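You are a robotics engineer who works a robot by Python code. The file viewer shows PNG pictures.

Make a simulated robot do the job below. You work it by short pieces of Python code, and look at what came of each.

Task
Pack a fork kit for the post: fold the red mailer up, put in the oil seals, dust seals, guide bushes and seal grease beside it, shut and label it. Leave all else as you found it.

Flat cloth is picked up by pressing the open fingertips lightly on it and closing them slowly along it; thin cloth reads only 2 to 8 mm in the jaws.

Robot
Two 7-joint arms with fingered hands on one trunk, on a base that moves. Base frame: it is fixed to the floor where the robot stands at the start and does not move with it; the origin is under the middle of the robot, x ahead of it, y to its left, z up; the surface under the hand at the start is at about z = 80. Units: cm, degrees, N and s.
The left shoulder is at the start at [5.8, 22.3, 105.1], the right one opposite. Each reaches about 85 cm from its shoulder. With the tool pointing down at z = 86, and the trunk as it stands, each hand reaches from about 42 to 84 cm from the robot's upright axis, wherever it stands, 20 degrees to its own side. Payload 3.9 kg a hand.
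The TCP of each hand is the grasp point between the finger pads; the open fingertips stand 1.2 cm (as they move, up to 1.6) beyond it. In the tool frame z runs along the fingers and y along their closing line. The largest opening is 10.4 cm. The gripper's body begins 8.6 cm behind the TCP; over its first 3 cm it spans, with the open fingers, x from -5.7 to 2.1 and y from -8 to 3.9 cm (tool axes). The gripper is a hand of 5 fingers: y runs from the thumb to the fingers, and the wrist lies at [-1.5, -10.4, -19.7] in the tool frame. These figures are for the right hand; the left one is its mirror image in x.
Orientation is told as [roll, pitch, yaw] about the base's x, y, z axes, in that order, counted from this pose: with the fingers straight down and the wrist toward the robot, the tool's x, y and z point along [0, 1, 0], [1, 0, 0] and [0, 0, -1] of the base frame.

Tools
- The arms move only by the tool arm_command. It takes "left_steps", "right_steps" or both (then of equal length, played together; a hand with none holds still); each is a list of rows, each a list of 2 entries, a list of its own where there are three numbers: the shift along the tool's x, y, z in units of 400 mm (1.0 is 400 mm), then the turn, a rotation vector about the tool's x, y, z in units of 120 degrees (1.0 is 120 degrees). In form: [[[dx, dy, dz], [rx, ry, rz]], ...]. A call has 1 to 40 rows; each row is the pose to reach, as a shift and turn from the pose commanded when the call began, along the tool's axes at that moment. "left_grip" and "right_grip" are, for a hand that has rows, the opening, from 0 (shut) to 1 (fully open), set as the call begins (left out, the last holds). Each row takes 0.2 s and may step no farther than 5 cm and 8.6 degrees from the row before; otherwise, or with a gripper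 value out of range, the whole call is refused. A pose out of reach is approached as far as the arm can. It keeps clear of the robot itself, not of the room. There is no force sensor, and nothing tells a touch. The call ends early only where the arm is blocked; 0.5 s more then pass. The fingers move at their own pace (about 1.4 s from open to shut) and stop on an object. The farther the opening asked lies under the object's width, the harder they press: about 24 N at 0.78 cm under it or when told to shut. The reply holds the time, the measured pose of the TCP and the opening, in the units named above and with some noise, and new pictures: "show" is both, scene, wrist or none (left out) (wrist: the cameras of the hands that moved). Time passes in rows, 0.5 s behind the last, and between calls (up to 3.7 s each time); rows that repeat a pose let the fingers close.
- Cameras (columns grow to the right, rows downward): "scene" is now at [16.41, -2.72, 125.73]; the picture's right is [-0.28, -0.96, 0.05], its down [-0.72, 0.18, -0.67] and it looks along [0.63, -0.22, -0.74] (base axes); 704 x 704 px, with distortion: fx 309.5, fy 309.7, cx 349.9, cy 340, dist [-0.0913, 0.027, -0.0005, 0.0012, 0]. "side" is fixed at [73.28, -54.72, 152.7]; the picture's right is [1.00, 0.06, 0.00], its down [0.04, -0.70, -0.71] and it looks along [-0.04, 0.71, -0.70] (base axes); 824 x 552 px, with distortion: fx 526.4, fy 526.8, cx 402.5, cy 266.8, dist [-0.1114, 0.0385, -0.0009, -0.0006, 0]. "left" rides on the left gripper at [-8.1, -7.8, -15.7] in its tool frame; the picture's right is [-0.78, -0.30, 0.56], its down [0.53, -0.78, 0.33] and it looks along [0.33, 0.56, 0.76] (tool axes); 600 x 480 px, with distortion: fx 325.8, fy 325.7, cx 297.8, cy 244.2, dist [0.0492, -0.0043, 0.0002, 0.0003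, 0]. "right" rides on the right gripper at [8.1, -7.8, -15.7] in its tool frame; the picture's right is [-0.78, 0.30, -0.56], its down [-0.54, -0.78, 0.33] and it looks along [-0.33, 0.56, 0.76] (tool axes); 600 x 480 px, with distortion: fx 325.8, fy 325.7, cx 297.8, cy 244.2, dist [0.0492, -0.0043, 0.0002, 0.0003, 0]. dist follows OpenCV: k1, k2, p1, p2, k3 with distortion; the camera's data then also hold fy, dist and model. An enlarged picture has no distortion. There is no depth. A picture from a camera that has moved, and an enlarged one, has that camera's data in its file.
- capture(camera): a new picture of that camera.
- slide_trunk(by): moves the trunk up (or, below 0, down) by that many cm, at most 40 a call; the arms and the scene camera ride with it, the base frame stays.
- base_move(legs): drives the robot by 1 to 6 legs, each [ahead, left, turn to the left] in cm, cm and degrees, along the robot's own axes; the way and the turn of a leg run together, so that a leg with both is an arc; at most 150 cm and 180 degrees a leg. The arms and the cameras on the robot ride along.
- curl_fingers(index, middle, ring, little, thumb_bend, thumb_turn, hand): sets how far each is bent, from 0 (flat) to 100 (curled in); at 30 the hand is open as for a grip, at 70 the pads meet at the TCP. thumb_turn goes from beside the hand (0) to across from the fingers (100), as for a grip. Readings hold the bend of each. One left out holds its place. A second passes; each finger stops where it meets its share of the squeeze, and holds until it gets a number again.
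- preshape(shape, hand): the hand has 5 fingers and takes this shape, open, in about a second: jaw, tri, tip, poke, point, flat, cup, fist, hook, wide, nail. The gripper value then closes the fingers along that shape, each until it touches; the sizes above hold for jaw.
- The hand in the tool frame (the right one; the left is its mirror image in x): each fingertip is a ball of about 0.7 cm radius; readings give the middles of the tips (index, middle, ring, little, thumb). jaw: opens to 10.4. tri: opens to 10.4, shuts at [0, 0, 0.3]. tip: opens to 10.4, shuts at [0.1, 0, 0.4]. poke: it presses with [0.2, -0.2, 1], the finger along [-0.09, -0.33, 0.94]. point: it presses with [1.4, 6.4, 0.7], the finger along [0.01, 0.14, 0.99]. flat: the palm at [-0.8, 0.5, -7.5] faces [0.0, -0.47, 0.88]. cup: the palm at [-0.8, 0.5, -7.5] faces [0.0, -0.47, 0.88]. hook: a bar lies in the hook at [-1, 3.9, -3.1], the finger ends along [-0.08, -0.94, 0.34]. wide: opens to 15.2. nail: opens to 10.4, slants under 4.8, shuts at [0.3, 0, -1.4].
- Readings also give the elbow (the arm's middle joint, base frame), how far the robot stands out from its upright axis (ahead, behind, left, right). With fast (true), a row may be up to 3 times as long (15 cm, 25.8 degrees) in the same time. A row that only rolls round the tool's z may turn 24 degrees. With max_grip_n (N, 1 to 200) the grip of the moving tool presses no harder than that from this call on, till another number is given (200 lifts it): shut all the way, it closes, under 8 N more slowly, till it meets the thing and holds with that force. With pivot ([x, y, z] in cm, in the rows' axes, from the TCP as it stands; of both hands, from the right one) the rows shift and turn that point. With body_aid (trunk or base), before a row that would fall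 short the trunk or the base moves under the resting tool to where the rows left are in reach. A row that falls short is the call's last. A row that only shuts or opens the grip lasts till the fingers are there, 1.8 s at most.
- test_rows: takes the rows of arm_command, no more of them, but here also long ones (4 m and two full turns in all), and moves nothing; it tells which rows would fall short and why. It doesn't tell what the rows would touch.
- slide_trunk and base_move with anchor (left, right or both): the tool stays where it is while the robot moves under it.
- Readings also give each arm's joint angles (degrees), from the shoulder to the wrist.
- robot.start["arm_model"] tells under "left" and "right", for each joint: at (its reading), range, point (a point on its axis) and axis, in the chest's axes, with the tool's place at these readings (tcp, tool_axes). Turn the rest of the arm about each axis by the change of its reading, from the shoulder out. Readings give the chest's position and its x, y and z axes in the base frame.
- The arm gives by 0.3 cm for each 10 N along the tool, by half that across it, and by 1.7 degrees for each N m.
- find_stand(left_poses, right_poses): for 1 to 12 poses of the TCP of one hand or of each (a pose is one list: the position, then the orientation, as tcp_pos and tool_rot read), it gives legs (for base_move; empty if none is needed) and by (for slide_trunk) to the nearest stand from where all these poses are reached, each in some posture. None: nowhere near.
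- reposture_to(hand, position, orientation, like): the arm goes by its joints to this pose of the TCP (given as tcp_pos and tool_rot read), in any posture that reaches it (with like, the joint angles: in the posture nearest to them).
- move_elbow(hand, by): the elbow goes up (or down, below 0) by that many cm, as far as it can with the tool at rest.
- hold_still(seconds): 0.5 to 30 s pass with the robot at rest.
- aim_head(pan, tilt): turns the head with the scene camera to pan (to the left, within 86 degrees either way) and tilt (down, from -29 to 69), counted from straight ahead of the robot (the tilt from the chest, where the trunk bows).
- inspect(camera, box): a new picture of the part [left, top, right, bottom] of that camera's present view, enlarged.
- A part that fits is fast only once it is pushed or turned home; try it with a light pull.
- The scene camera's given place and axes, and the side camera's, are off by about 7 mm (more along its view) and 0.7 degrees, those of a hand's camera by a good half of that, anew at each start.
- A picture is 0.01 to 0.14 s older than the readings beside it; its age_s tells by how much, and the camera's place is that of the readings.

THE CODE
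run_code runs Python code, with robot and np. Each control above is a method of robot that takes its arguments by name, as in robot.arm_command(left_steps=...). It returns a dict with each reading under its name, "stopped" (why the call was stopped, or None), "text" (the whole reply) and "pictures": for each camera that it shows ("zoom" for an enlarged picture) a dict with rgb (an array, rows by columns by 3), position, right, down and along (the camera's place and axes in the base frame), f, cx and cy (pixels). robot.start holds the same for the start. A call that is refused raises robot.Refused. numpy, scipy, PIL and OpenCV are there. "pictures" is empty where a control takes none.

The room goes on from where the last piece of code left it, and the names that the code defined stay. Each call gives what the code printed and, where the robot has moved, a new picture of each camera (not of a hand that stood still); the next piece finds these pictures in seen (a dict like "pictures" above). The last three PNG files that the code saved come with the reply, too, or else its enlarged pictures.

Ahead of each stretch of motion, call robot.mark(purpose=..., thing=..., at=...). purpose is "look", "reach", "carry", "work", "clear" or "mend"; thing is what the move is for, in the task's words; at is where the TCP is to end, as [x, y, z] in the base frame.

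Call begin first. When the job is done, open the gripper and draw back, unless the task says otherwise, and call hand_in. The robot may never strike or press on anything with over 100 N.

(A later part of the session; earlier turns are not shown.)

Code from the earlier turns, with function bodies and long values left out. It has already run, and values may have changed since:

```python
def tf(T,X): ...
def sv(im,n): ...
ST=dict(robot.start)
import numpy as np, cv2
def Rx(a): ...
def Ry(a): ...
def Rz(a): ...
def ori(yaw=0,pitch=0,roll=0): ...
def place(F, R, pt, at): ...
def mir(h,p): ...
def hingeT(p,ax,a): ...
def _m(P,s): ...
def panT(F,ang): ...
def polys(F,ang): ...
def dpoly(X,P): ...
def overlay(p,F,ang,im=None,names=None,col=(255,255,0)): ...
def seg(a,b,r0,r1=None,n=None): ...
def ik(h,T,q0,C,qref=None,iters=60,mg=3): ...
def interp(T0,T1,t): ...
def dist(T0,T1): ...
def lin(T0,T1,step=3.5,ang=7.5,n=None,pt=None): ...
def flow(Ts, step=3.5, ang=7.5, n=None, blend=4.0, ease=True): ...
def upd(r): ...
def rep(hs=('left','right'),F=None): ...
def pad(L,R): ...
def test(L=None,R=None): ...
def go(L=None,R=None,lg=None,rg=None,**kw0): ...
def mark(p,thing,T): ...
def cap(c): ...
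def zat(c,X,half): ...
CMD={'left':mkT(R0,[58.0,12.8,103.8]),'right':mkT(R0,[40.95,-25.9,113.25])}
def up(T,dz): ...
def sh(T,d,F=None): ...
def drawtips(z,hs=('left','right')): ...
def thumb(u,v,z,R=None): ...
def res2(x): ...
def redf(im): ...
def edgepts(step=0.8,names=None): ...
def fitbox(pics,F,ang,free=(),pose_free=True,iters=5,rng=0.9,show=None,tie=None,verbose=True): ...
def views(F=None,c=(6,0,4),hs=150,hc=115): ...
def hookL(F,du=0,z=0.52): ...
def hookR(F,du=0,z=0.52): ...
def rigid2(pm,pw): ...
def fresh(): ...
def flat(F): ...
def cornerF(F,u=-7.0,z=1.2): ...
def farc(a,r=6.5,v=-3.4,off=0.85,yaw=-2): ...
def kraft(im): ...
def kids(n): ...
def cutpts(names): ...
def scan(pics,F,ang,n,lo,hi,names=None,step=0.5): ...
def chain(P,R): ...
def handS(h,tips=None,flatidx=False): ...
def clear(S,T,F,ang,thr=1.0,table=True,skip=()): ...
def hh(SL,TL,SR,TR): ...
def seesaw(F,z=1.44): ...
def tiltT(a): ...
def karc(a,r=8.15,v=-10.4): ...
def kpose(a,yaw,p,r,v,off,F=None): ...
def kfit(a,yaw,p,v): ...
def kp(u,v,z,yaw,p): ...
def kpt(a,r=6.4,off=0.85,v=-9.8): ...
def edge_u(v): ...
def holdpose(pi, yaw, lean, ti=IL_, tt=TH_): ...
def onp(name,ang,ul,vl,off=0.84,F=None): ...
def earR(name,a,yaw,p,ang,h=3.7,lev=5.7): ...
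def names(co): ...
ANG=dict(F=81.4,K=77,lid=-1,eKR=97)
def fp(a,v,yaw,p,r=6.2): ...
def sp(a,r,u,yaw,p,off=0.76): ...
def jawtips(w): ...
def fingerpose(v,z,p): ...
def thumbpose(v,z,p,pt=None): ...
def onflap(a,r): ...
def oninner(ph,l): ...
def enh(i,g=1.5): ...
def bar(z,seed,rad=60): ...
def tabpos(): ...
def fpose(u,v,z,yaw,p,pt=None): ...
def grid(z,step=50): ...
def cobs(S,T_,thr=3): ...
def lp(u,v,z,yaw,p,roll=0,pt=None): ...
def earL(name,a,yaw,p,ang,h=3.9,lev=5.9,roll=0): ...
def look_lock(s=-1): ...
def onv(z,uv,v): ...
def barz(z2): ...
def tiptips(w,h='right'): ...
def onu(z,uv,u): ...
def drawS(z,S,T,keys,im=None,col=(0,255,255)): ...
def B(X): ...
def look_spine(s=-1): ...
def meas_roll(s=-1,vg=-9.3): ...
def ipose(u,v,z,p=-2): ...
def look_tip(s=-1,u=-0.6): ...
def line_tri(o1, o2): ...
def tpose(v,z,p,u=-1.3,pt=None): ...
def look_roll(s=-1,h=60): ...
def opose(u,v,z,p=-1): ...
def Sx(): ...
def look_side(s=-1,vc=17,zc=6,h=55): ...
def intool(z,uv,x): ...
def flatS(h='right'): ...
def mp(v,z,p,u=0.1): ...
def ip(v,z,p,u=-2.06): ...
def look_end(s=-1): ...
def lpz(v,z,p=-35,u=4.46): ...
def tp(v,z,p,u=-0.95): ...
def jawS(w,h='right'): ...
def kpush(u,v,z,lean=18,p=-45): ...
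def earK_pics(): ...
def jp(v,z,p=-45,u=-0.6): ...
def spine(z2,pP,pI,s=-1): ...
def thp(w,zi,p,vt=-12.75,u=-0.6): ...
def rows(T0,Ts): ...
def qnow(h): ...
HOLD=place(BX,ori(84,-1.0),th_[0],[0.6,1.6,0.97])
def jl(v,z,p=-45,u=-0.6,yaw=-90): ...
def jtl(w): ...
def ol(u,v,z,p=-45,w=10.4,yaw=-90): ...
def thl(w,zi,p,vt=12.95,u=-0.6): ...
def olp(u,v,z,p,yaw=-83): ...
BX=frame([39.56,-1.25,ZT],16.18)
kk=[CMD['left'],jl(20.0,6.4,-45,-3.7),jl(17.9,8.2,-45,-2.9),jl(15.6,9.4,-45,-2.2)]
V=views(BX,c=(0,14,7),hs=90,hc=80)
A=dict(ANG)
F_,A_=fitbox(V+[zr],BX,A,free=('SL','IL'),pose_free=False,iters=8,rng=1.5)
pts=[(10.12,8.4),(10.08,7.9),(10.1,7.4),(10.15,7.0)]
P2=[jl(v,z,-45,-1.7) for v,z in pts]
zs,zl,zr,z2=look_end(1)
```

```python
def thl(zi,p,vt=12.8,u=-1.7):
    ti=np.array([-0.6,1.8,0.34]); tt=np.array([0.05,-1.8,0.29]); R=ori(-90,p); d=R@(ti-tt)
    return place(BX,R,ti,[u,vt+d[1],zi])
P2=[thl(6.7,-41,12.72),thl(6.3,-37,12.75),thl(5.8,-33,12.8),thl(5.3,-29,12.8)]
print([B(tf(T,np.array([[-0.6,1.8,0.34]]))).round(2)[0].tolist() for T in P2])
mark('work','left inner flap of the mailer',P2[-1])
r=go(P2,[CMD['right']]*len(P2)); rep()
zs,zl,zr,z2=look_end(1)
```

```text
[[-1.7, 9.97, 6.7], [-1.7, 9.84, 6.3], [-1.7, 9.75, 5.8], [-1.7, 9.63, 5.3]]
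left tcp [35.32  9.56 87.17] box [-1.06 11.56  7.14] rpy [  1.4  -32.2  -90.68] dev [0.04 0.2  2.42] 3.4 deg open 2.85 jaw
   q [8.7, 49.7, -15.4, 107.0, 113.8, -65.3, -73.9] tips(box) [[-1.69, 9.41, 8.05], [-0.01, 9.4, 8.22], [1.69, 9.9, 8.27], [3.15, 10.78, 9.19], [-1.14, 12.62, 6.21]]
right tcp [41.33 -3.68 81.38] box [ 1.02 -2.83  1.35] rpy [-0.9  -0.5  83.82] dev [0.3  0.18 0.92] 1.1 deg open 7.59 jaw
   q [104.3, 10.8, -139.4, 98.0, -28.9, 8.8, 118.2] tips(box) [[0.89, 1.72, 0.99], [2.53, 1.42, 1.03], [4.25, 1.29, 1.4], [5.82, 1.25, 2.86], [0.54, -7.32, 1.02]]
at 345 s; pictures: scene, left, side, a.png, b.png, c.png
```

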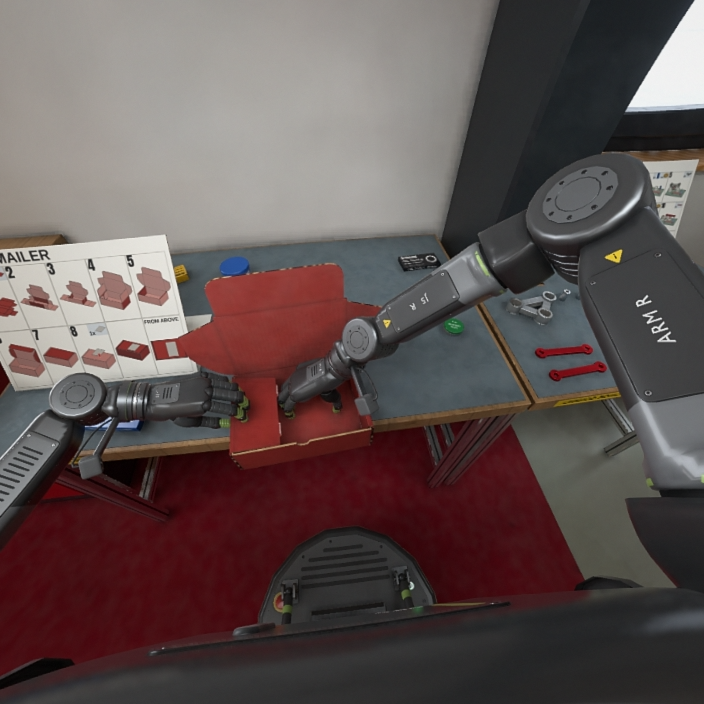

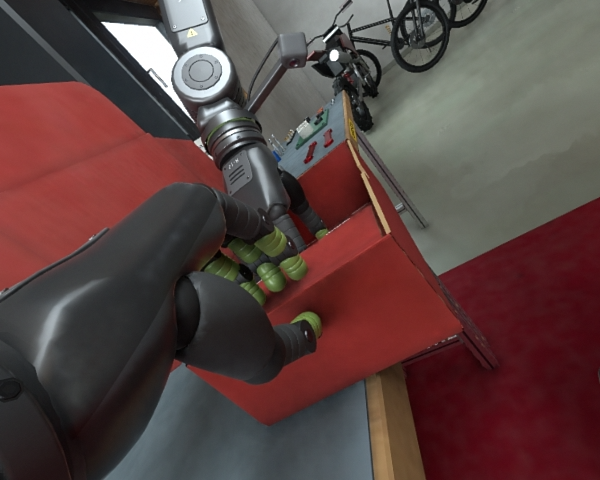

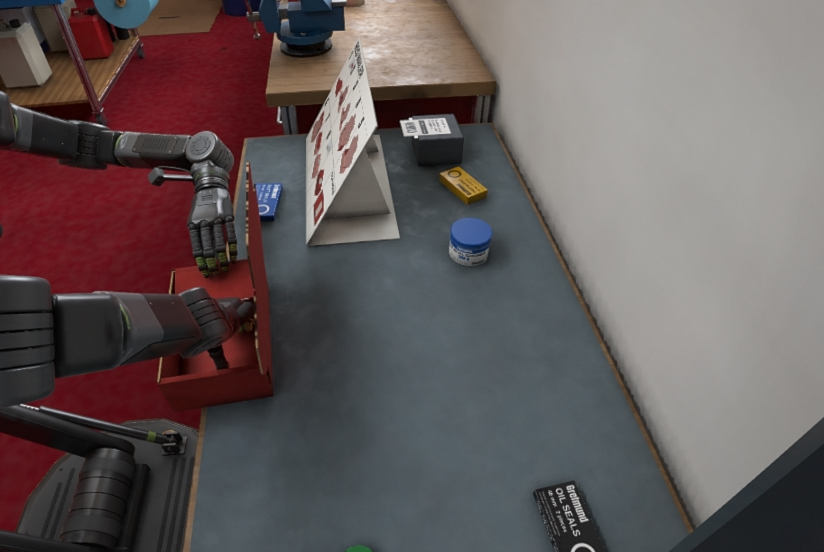

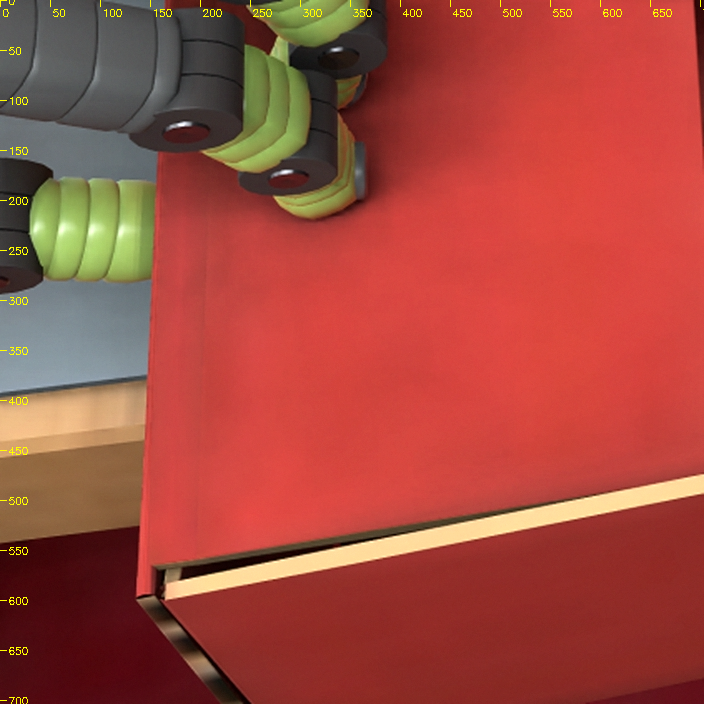

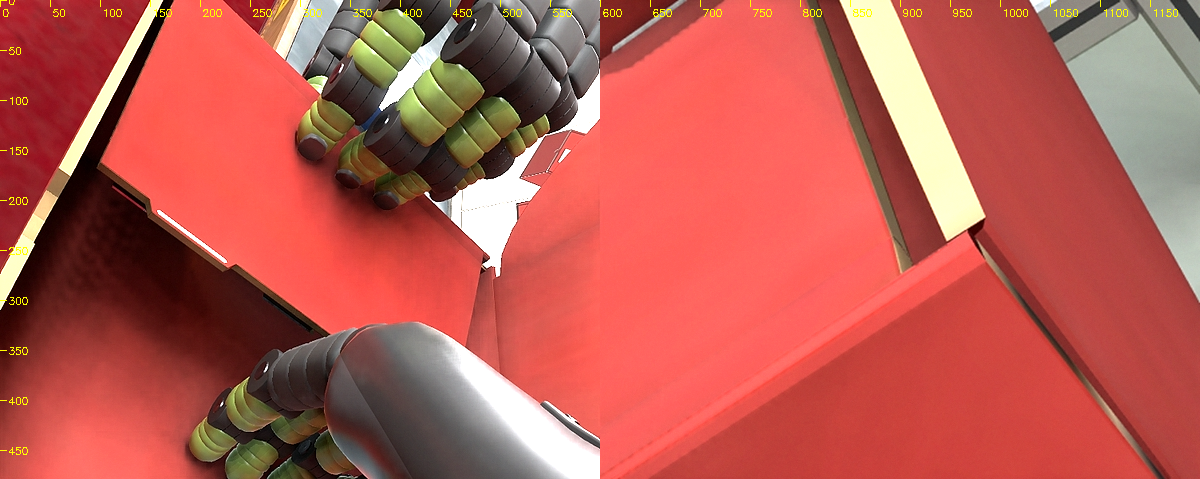

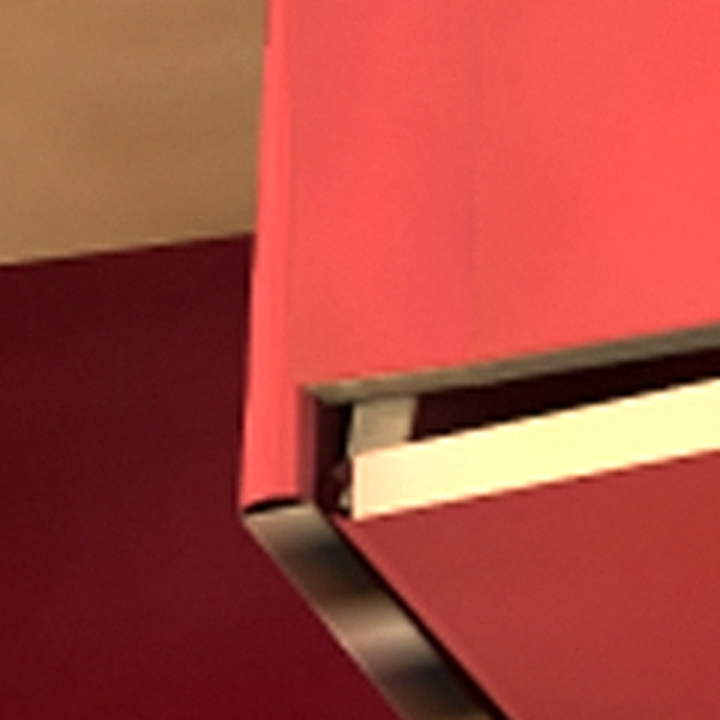

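```python
T1=up(CMD['left'],1.9)
mark('mend','left inner flap of the mailer',T1)
r=go([interp(CMD['left'],T1,0.6),T1],[CMD['right']]*2); rep()
z1=zat('scene',tf(BX,np.array([[1,4,6]]))[0],32); sv(grid(dict(rgb=enh(z1['rgb'],1.7))),'a')
z2_=zat('side',tf(BX,np.array([[2,7,7]]))[0],45); sv(grid(dict(rgb=enh(z2_['rgb'],1.8))),'b')
z3=zat('right',tf(BX,np.array([[6.5,8.5,7]]))[0],60); sv(grid(dict(rgb=enh(z3['rgb'],1.6))),'c')
```

```text
left tcp [35.26  9.33 87.41] box [-1.18 11.36  7.38] rpy [  0.6  -30.2  -90.28] dev [-0.08 -0.01  0.76] 1.3 deg open 2.55 jaw
   q [9.3, 50.8, -15.9, 109.1, 111.9, -64.7, -70.6] tips(box) [[-1.84, 9.4, 7.97], [-0.06, 9.38, 8.13], [1.63, 9.7, 8.35], [3.05, 10.51, 9.35], [-1.27, 12.68, 6.41]]
right tcp [41.33 -3.56 81.35] box [ 1.06 -2.71  1.32] rpy [-0.7  -0.6  84.02] dev [0.33 0.3  0.89] 0.8 deg open 7.4 jaw
   q [104.6, 10.9, -139.4, 98.6, -28.9, 8.4, 118.1] tips(box) [[0.9, 1.83, 0.97], [2.55, 1.54, 1.01], [4.27, 1.42, 1.37], [5.84, 1.38, 2.82], [0.59, -7.2, 0.98]]
at 346 s; pictures: scene, side, a.png, b.png, c.png
```

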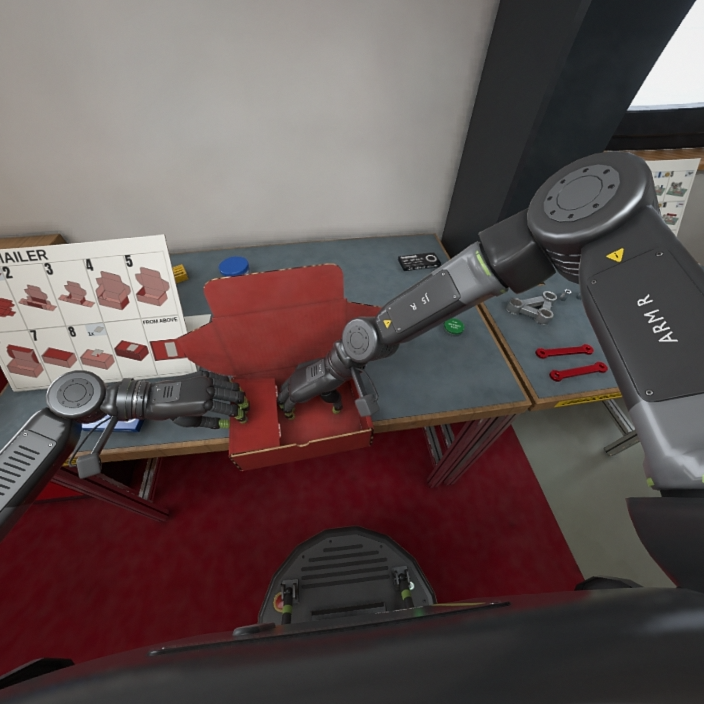

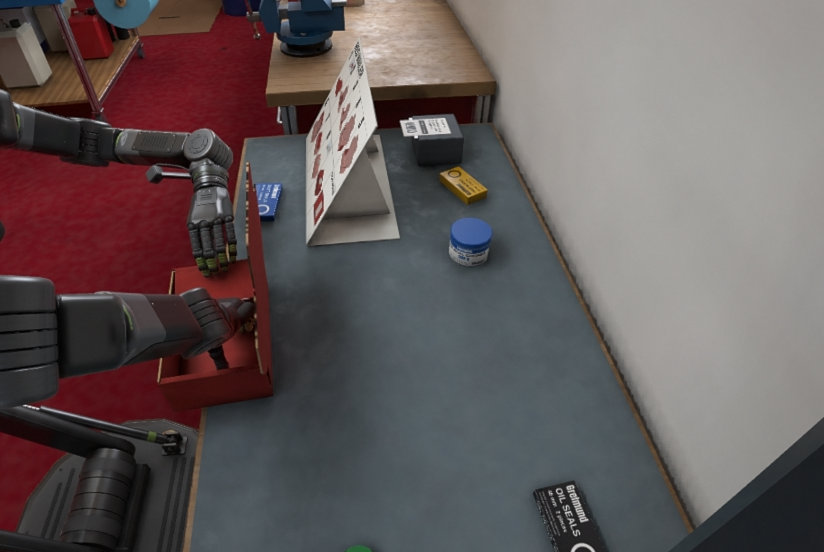

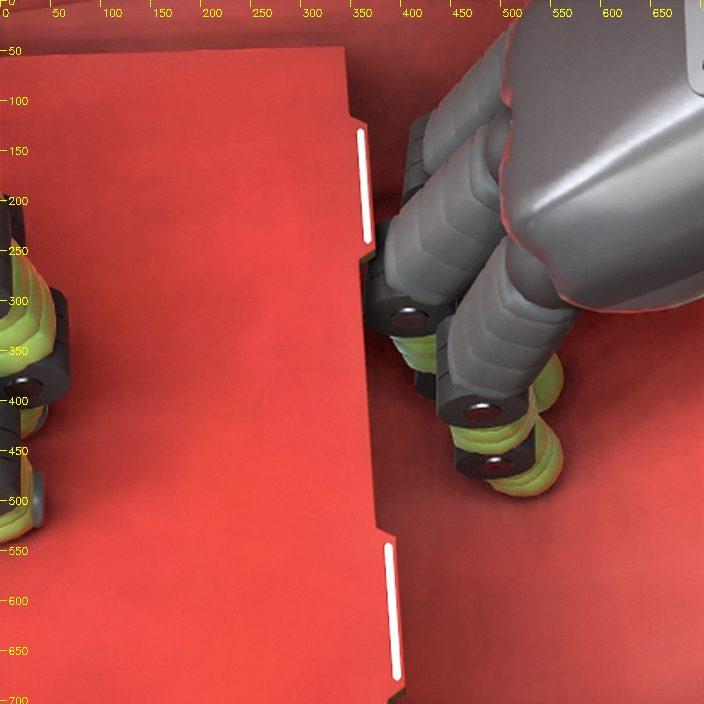

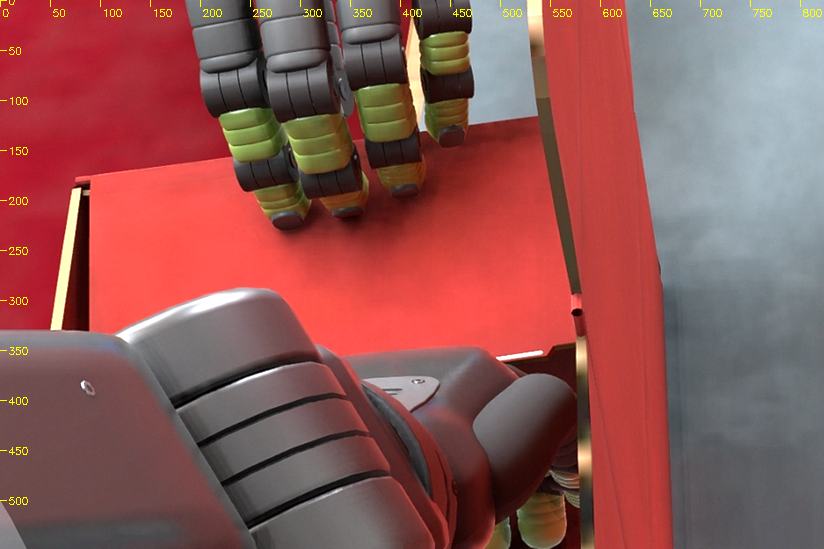

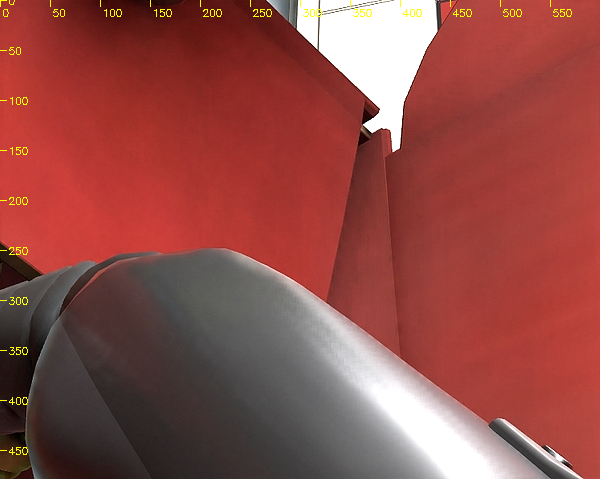

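```python
H2=sh(HOLD,[0,-2.0,0])
SRn=handS('right')
print(clear(SRn,H2,BX,ANG,2.0,table=False,skip=('base',)))
P2=[sh(HOLD,[0,-0.1,-0.2]),sh(HOLD,[0,-0.8,0.5]),sh(HOLD,[0,-1.8,0.5]),up(H2,-0.2),up(H2,-0.9)]
mark('mend','floor of the mailer',P2[-1])
r=go([CMD['left']]*len(P2),P2); rep(); HOLD=H2
z1=zat('scene',tf(BX,np.array([[-1,5,6]]))[0],50); sv(grid(dict(rgb=enh(z1['rgb'],1.7))),'a')
z3=zat('right',tf(BX,np.array([[-1,8.5,6]]))[0],140); sv(grid(dict(rgb=enh(z3['rgb'],1.6))),'b')
```

```text
{'f3:K': 1.6, 'f3:lid': 1.8, 'thumb:eFR': 1.4, 'thumb:eKR': 1.3, 'thumb:SR': 1.5, 'thumb:PR': 1.5, 'thumb:IR': 0.7}
left tcp [35.32  9.47 87.11] box [-1.08 11.48  7.08] rpy [  0.2  -29.5  -89.98] dev [0.02 0.11 0.46] 0.5 deg open 2.33 jaw
   q [9.4, 50.8, -16.5, 109.2, 111.0, -64.4, -69.9] tips(box) [[-1.63, 9.63, 7.68], [-0.0, 9.55, 7.74], [1.74, 9.81, 8.01], [3.16, 10.61, 9.01], [-1.15, 12.57, 6.22]]
right tcp [41.45 -5.39 81.39] box [ 0.66 -4.5   1.36] rpy [-0.2  -0.3  84.02] dev [-0.06  0.51  0.83] 0.7 deg open 7.12 jaw
   q [104.8, 13.7, -139.9, 100.0, -29.0, 9.2, 116.5] tips(box) [[0.51, 0.04, 0.99], [2.2, -0.21, 1.11], [3.88, -0.38, 1.36], [5.46, -0.41, 2.8], [0.01, -8.66, 1.03]]
at 347 s; pictures: scene, right, left, side, a.png, b.png
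```

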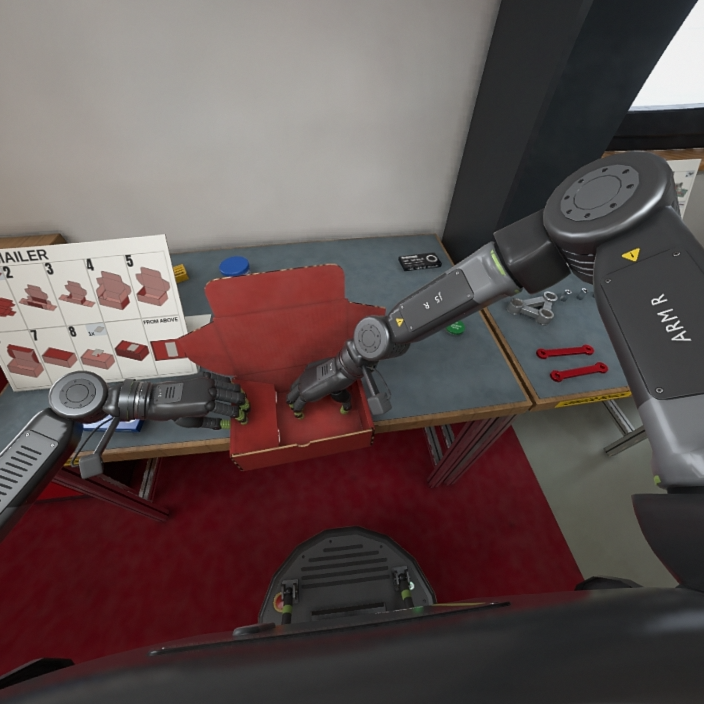

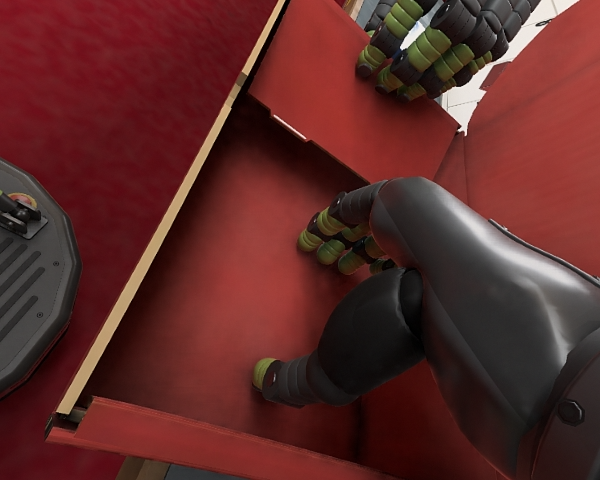

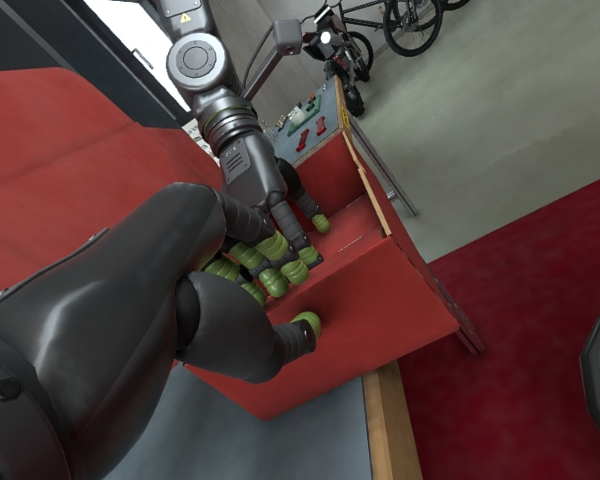

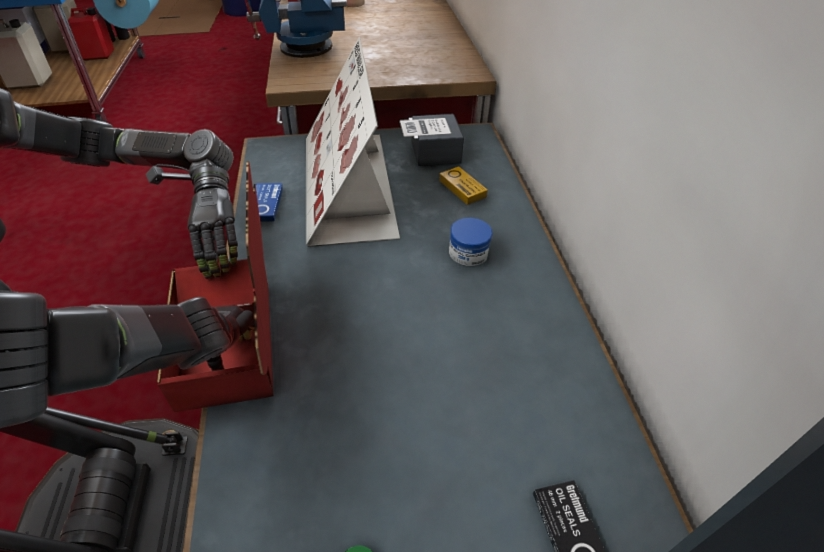

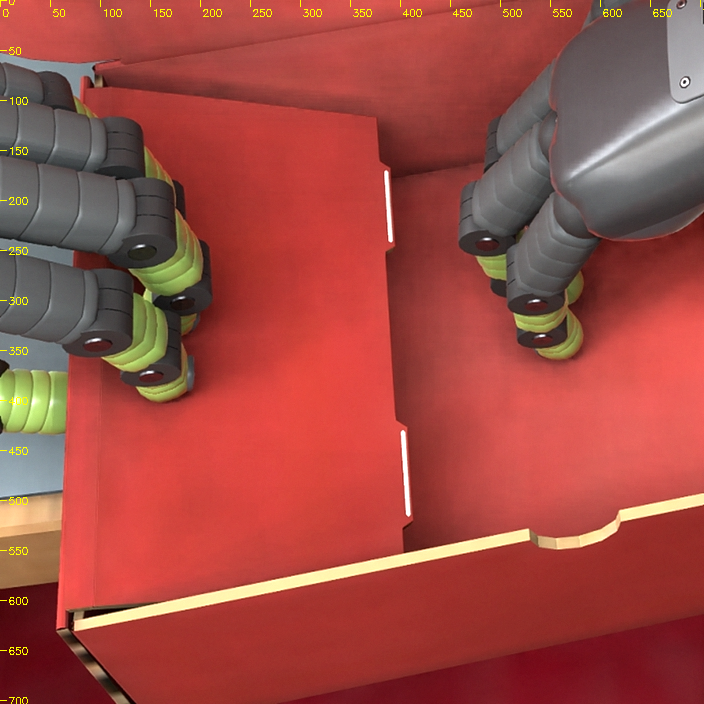

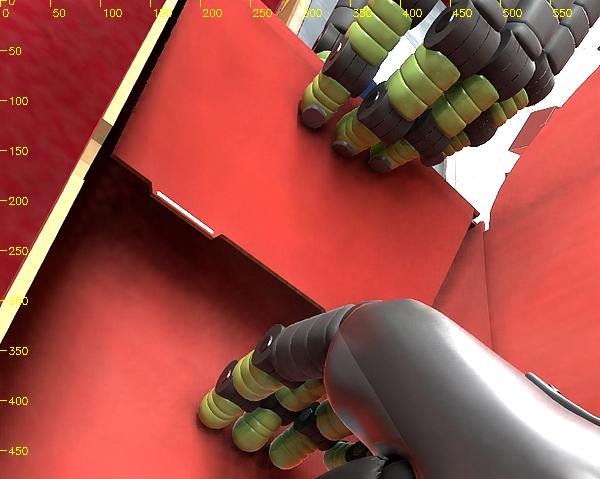

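```python
P2=[thl(6.6,-29,12.82),thl(6.0,-28,12.84),thl(5.4,-26,12.85)]
mark('work','left inner flap of the mailer',P2[-1])
r=go(P2,[CMD['right']]*len(P2)); rep()
zs,zl,zr,z2=look_end(1)
```

```text
left tcp [35.25  9.54 85.5 ] box [-1.13 11.56  5.47] rpy [  0.8  -26.7  -90.18] dev [-0.03  0.2   0.55] 1.0 deg open 2.39 jaw
   q [9.8, 50.7, -18.3, 109.0, 107.6, -63.8, -69.6] tips(box) [[-1.74, 9.89, 6.0], [-0.01, 9.67, 6.03], [1.68, 9.86, 6.35], [3.13, 10.53, 7.45], [-1.19, 12.7, 4.73]]
right tcp [41.52 -5.32 81.24] box [ 0.75 -4.45  1.21] rpy [-0.5  -0.9  83.82] dev [0.03 0.55 0.68] 0.6 deg open 7.85 jaw
   q [104.5, 14.2, -139.7, 100.1, -29.2, 8.9, 116.2] tips(box) [[0.61, 0.09, 0.89], [2.3, -0.16, 1.01], [3.98, -0.34, 1.27], [5.55, -0.39, 2.72], [0.35, -9.53, 0.75]]
at 349 s; pictures: scene, right, left, side, a.png, b.png, c.png
```

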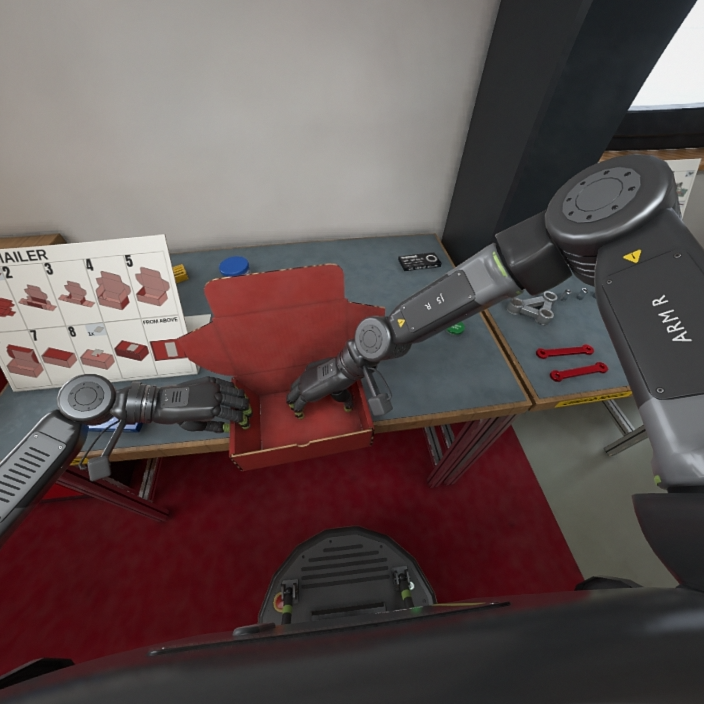

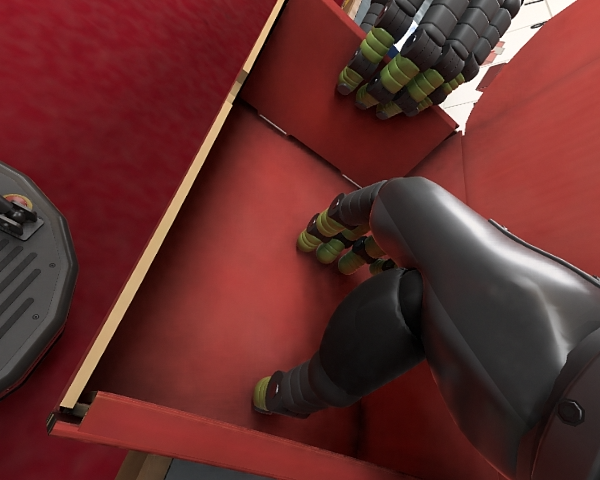

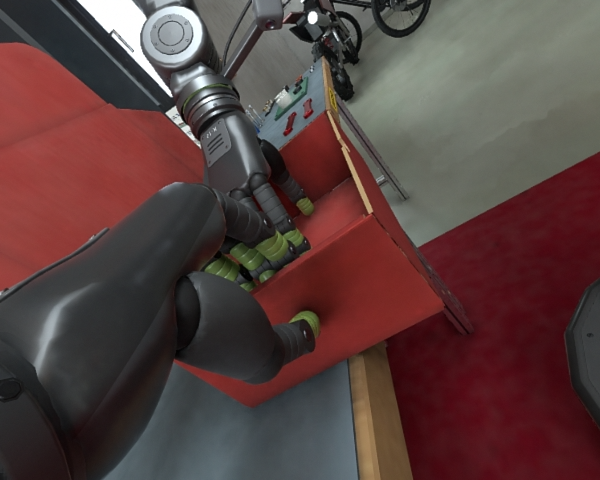

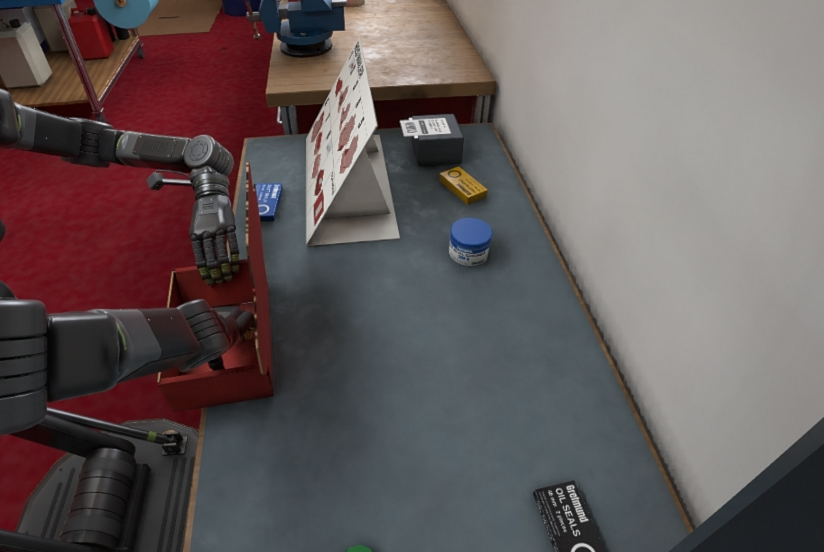

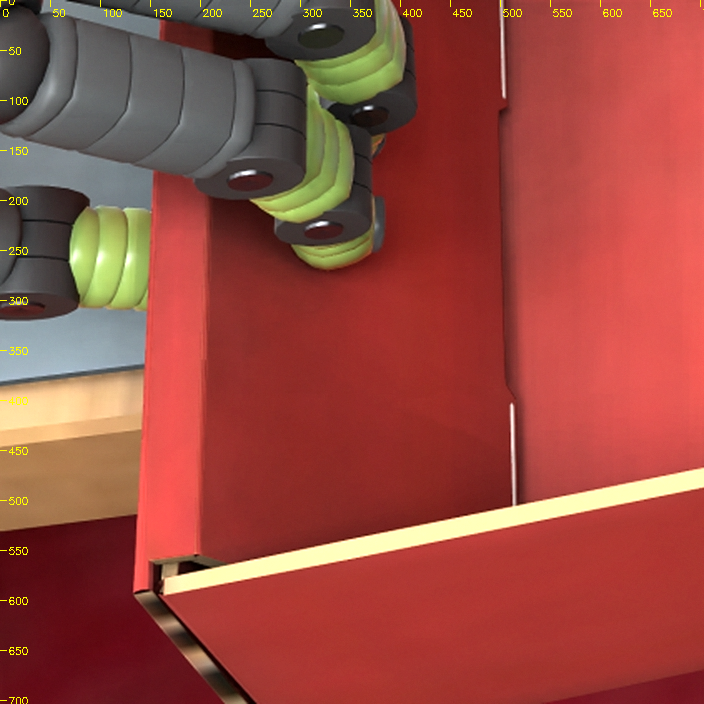

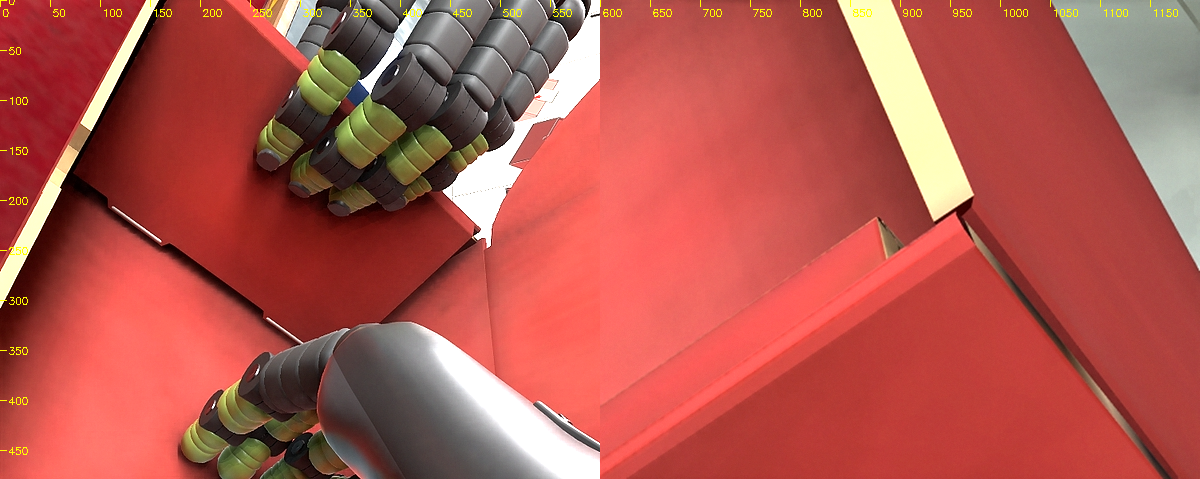

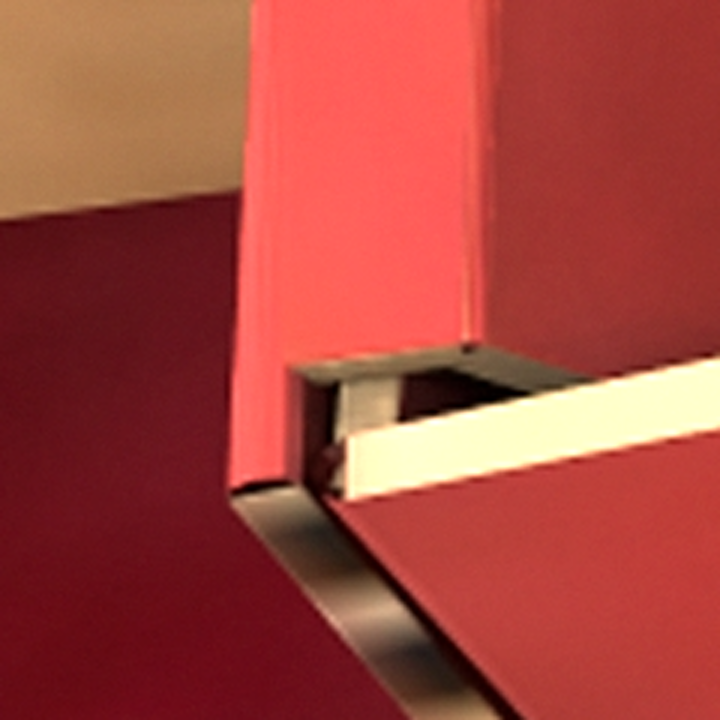

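```python
P2=[thl(4.7,-23,12.86),thl(4.0,-19,12.88),thl(3.3,-15,12.9),thl(2.6,-10,12.92),thl(1.9,-6,12.92)]
Rr=up(HOLD,-1.15)
mark('work','left inner flap of the mailer',P2[-1])
r=go(P2,[Rr]*len(P2)); rep(); print(B(CMD['left'][:3,3][None]))
zs,zl,zr,z2=look_end(1)
```

```text
left tcp [35.44  9.05 83.05] box [-1.09 11.04  3.02] rpy [  0.7   -6.9  -90.18] dev [ 0.01 -0.12  0.97] 1.1 deg open 2.39 jaw
   q [21.3, 50.4, -31.0, 114.0, 85.2, -68.3, -49.5] tips(box) [[-1.68, 9.0, 2.85], [0.05, 9.05, 3.06], [1.57, 9.05, 3.28], [3.1, 9.54, 4.45], [-1.07, 12.61, 2.61]]
right tcp [41.82 -5.46 81.44] box [ 1.   -4.67  1.41] rpy [-0.4  -0.8  83.92] dev [0.28 0.33 1.13] 0.5 deg open 7.06 jaw
   q [104.3, 14.2, -139.5, 99.4, -29.2, 9.8, 116.0] tips(box) [[0.88, -0.54, 1.05], [2.5, -0.47, 1.15], [4.22, -0.55, 1.46], [5.8, -0.6, 2.9], [0.61, -9.23, 1.16]]
[[-1.1  11.16  2.05]]
at 350 s; pictures: scene, right, left, side, a.png, b.png, c.png
```

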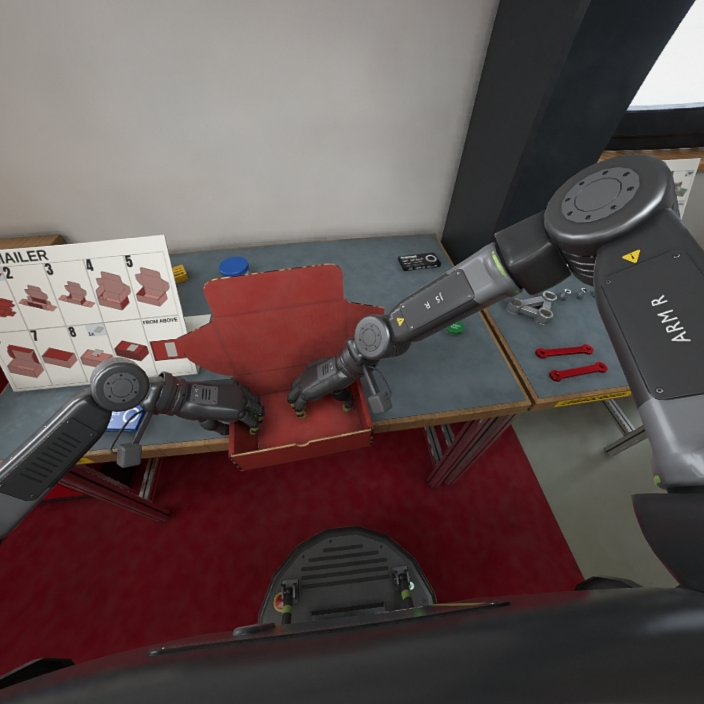

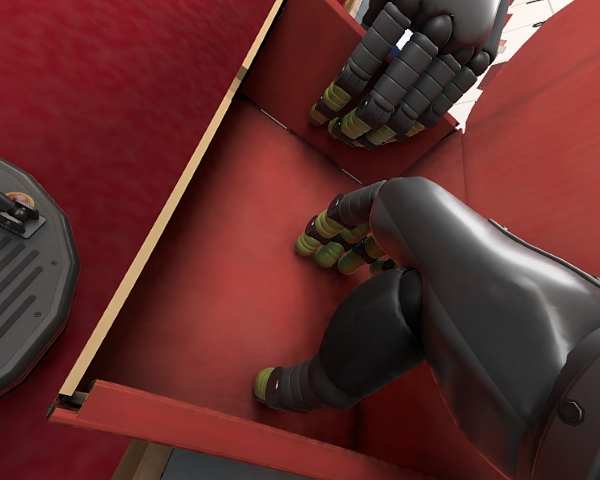

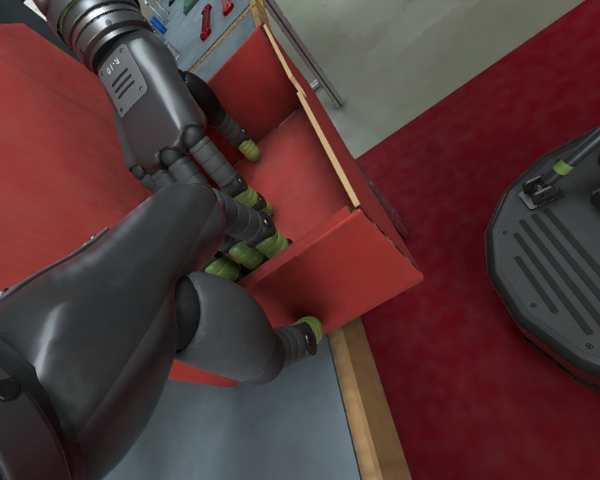

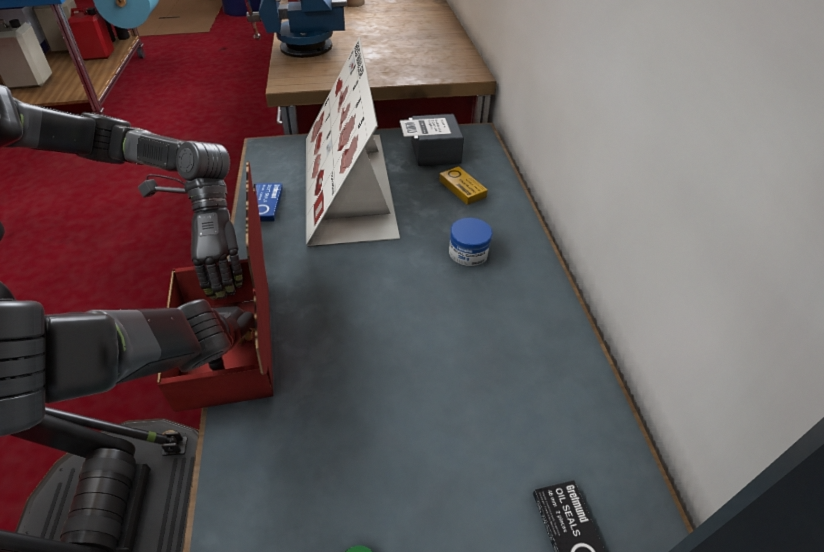

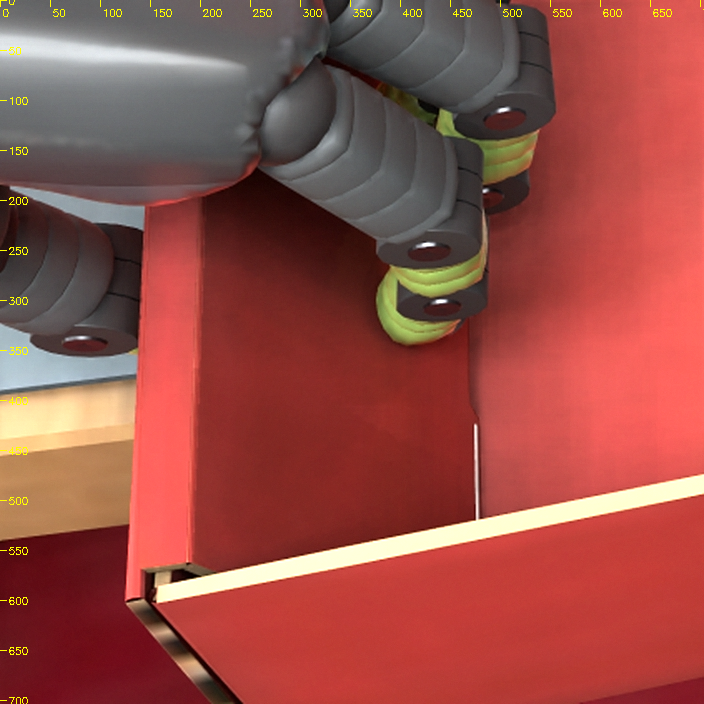

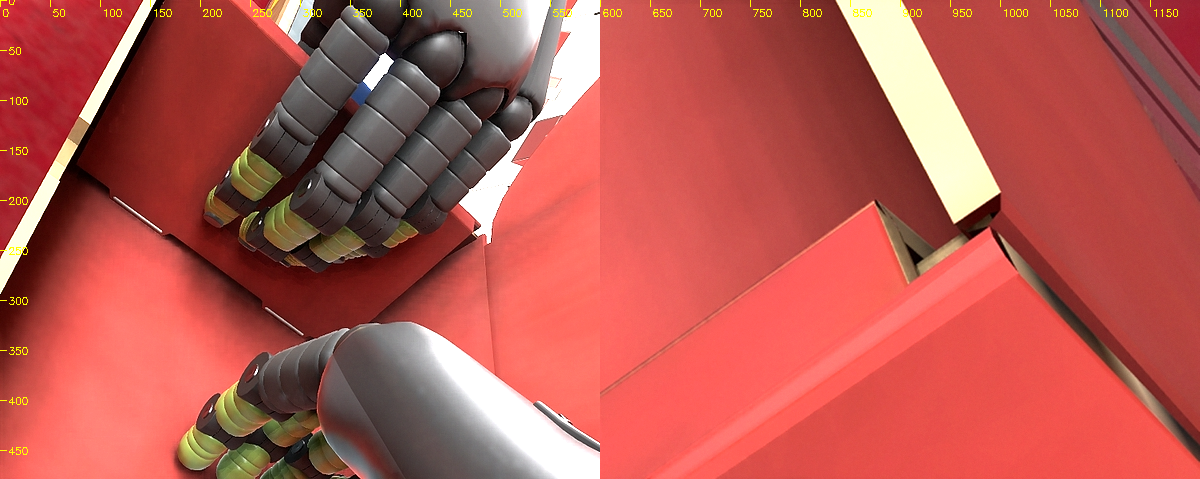

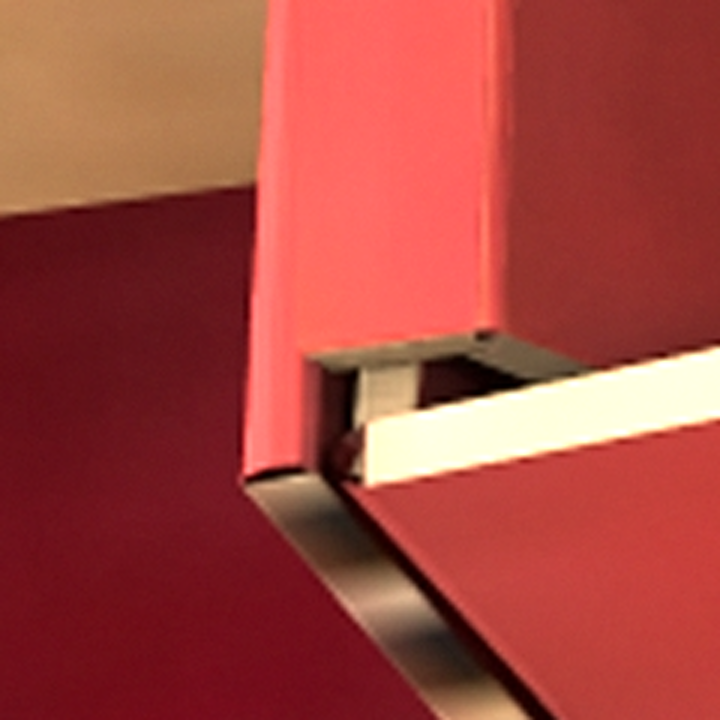

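```python
def tl(v,z,p=-6,u=-1.1): return place(BX,ori(-90,p),np.zeros(3),[u,v,z])
P2=[tl(11.35,2.7),tl(11.6,2.9),tl(11.8,2.9),tl(12.0,2.9),tl(12.15,2.9)]
mark('work','left inner flap of the mailer',P2[-1])
r=go(P2,[CMD['right']]*len(P2),lg=0.0); rep()
zs,zl,zr,z2=look_end(1)
za=zat('right',tf(BX,np.array([[2.7,11.0,0.3]]))[0],16); zb=zat('right',tf(BX,np.array([[-2.7,11.0,0.3]]))[0],16)
sv(grid(dict(rgb=np.concatenate([enh(za['rgb'],2.2),enh(zb['rgb'],2.2)],1))),'b')
```

```text
left tcp [35.13  9.8  83.24] box [-1.18 11.85  3.21] rpy [  0.    -6.7  -90.48] dev [-0.08 -0.3   0.31] 0.8 deg open 2.09 jaw
   q [21.0, 51.5, -30.5, 114.1, 86.6, -68.8, -50.2] tips(box) [[-1.86, 9.78, 2.99], [-0.02, 9.8, 3.04], [1.68, 9.93, 3.48], [3.02, 10.31, 4.58], [-1.32, 13.1, 2.9]]
right tcp [41.79 -5.47 81.46] box [ 0.97 -4.67  1.43] rpy [-0.2  -0.6  84.02] dev [0.24 0.33 1.15] 0.4 deg open 7.15 jaw
   q [104.6, 13.9, -139.7, 99.7, -29.1, 9.6, 116.2] tips(box) [[0.79, -0.22, 1.06], [2.5, -0.24, 1.18], [4.18, -0.55, 1.46], [5.76, -0.59, 2.89], [0.65, -9.04, 1.14]]
at 351 s; pictures: scene, left, side, a.png, c.png, b.png
```

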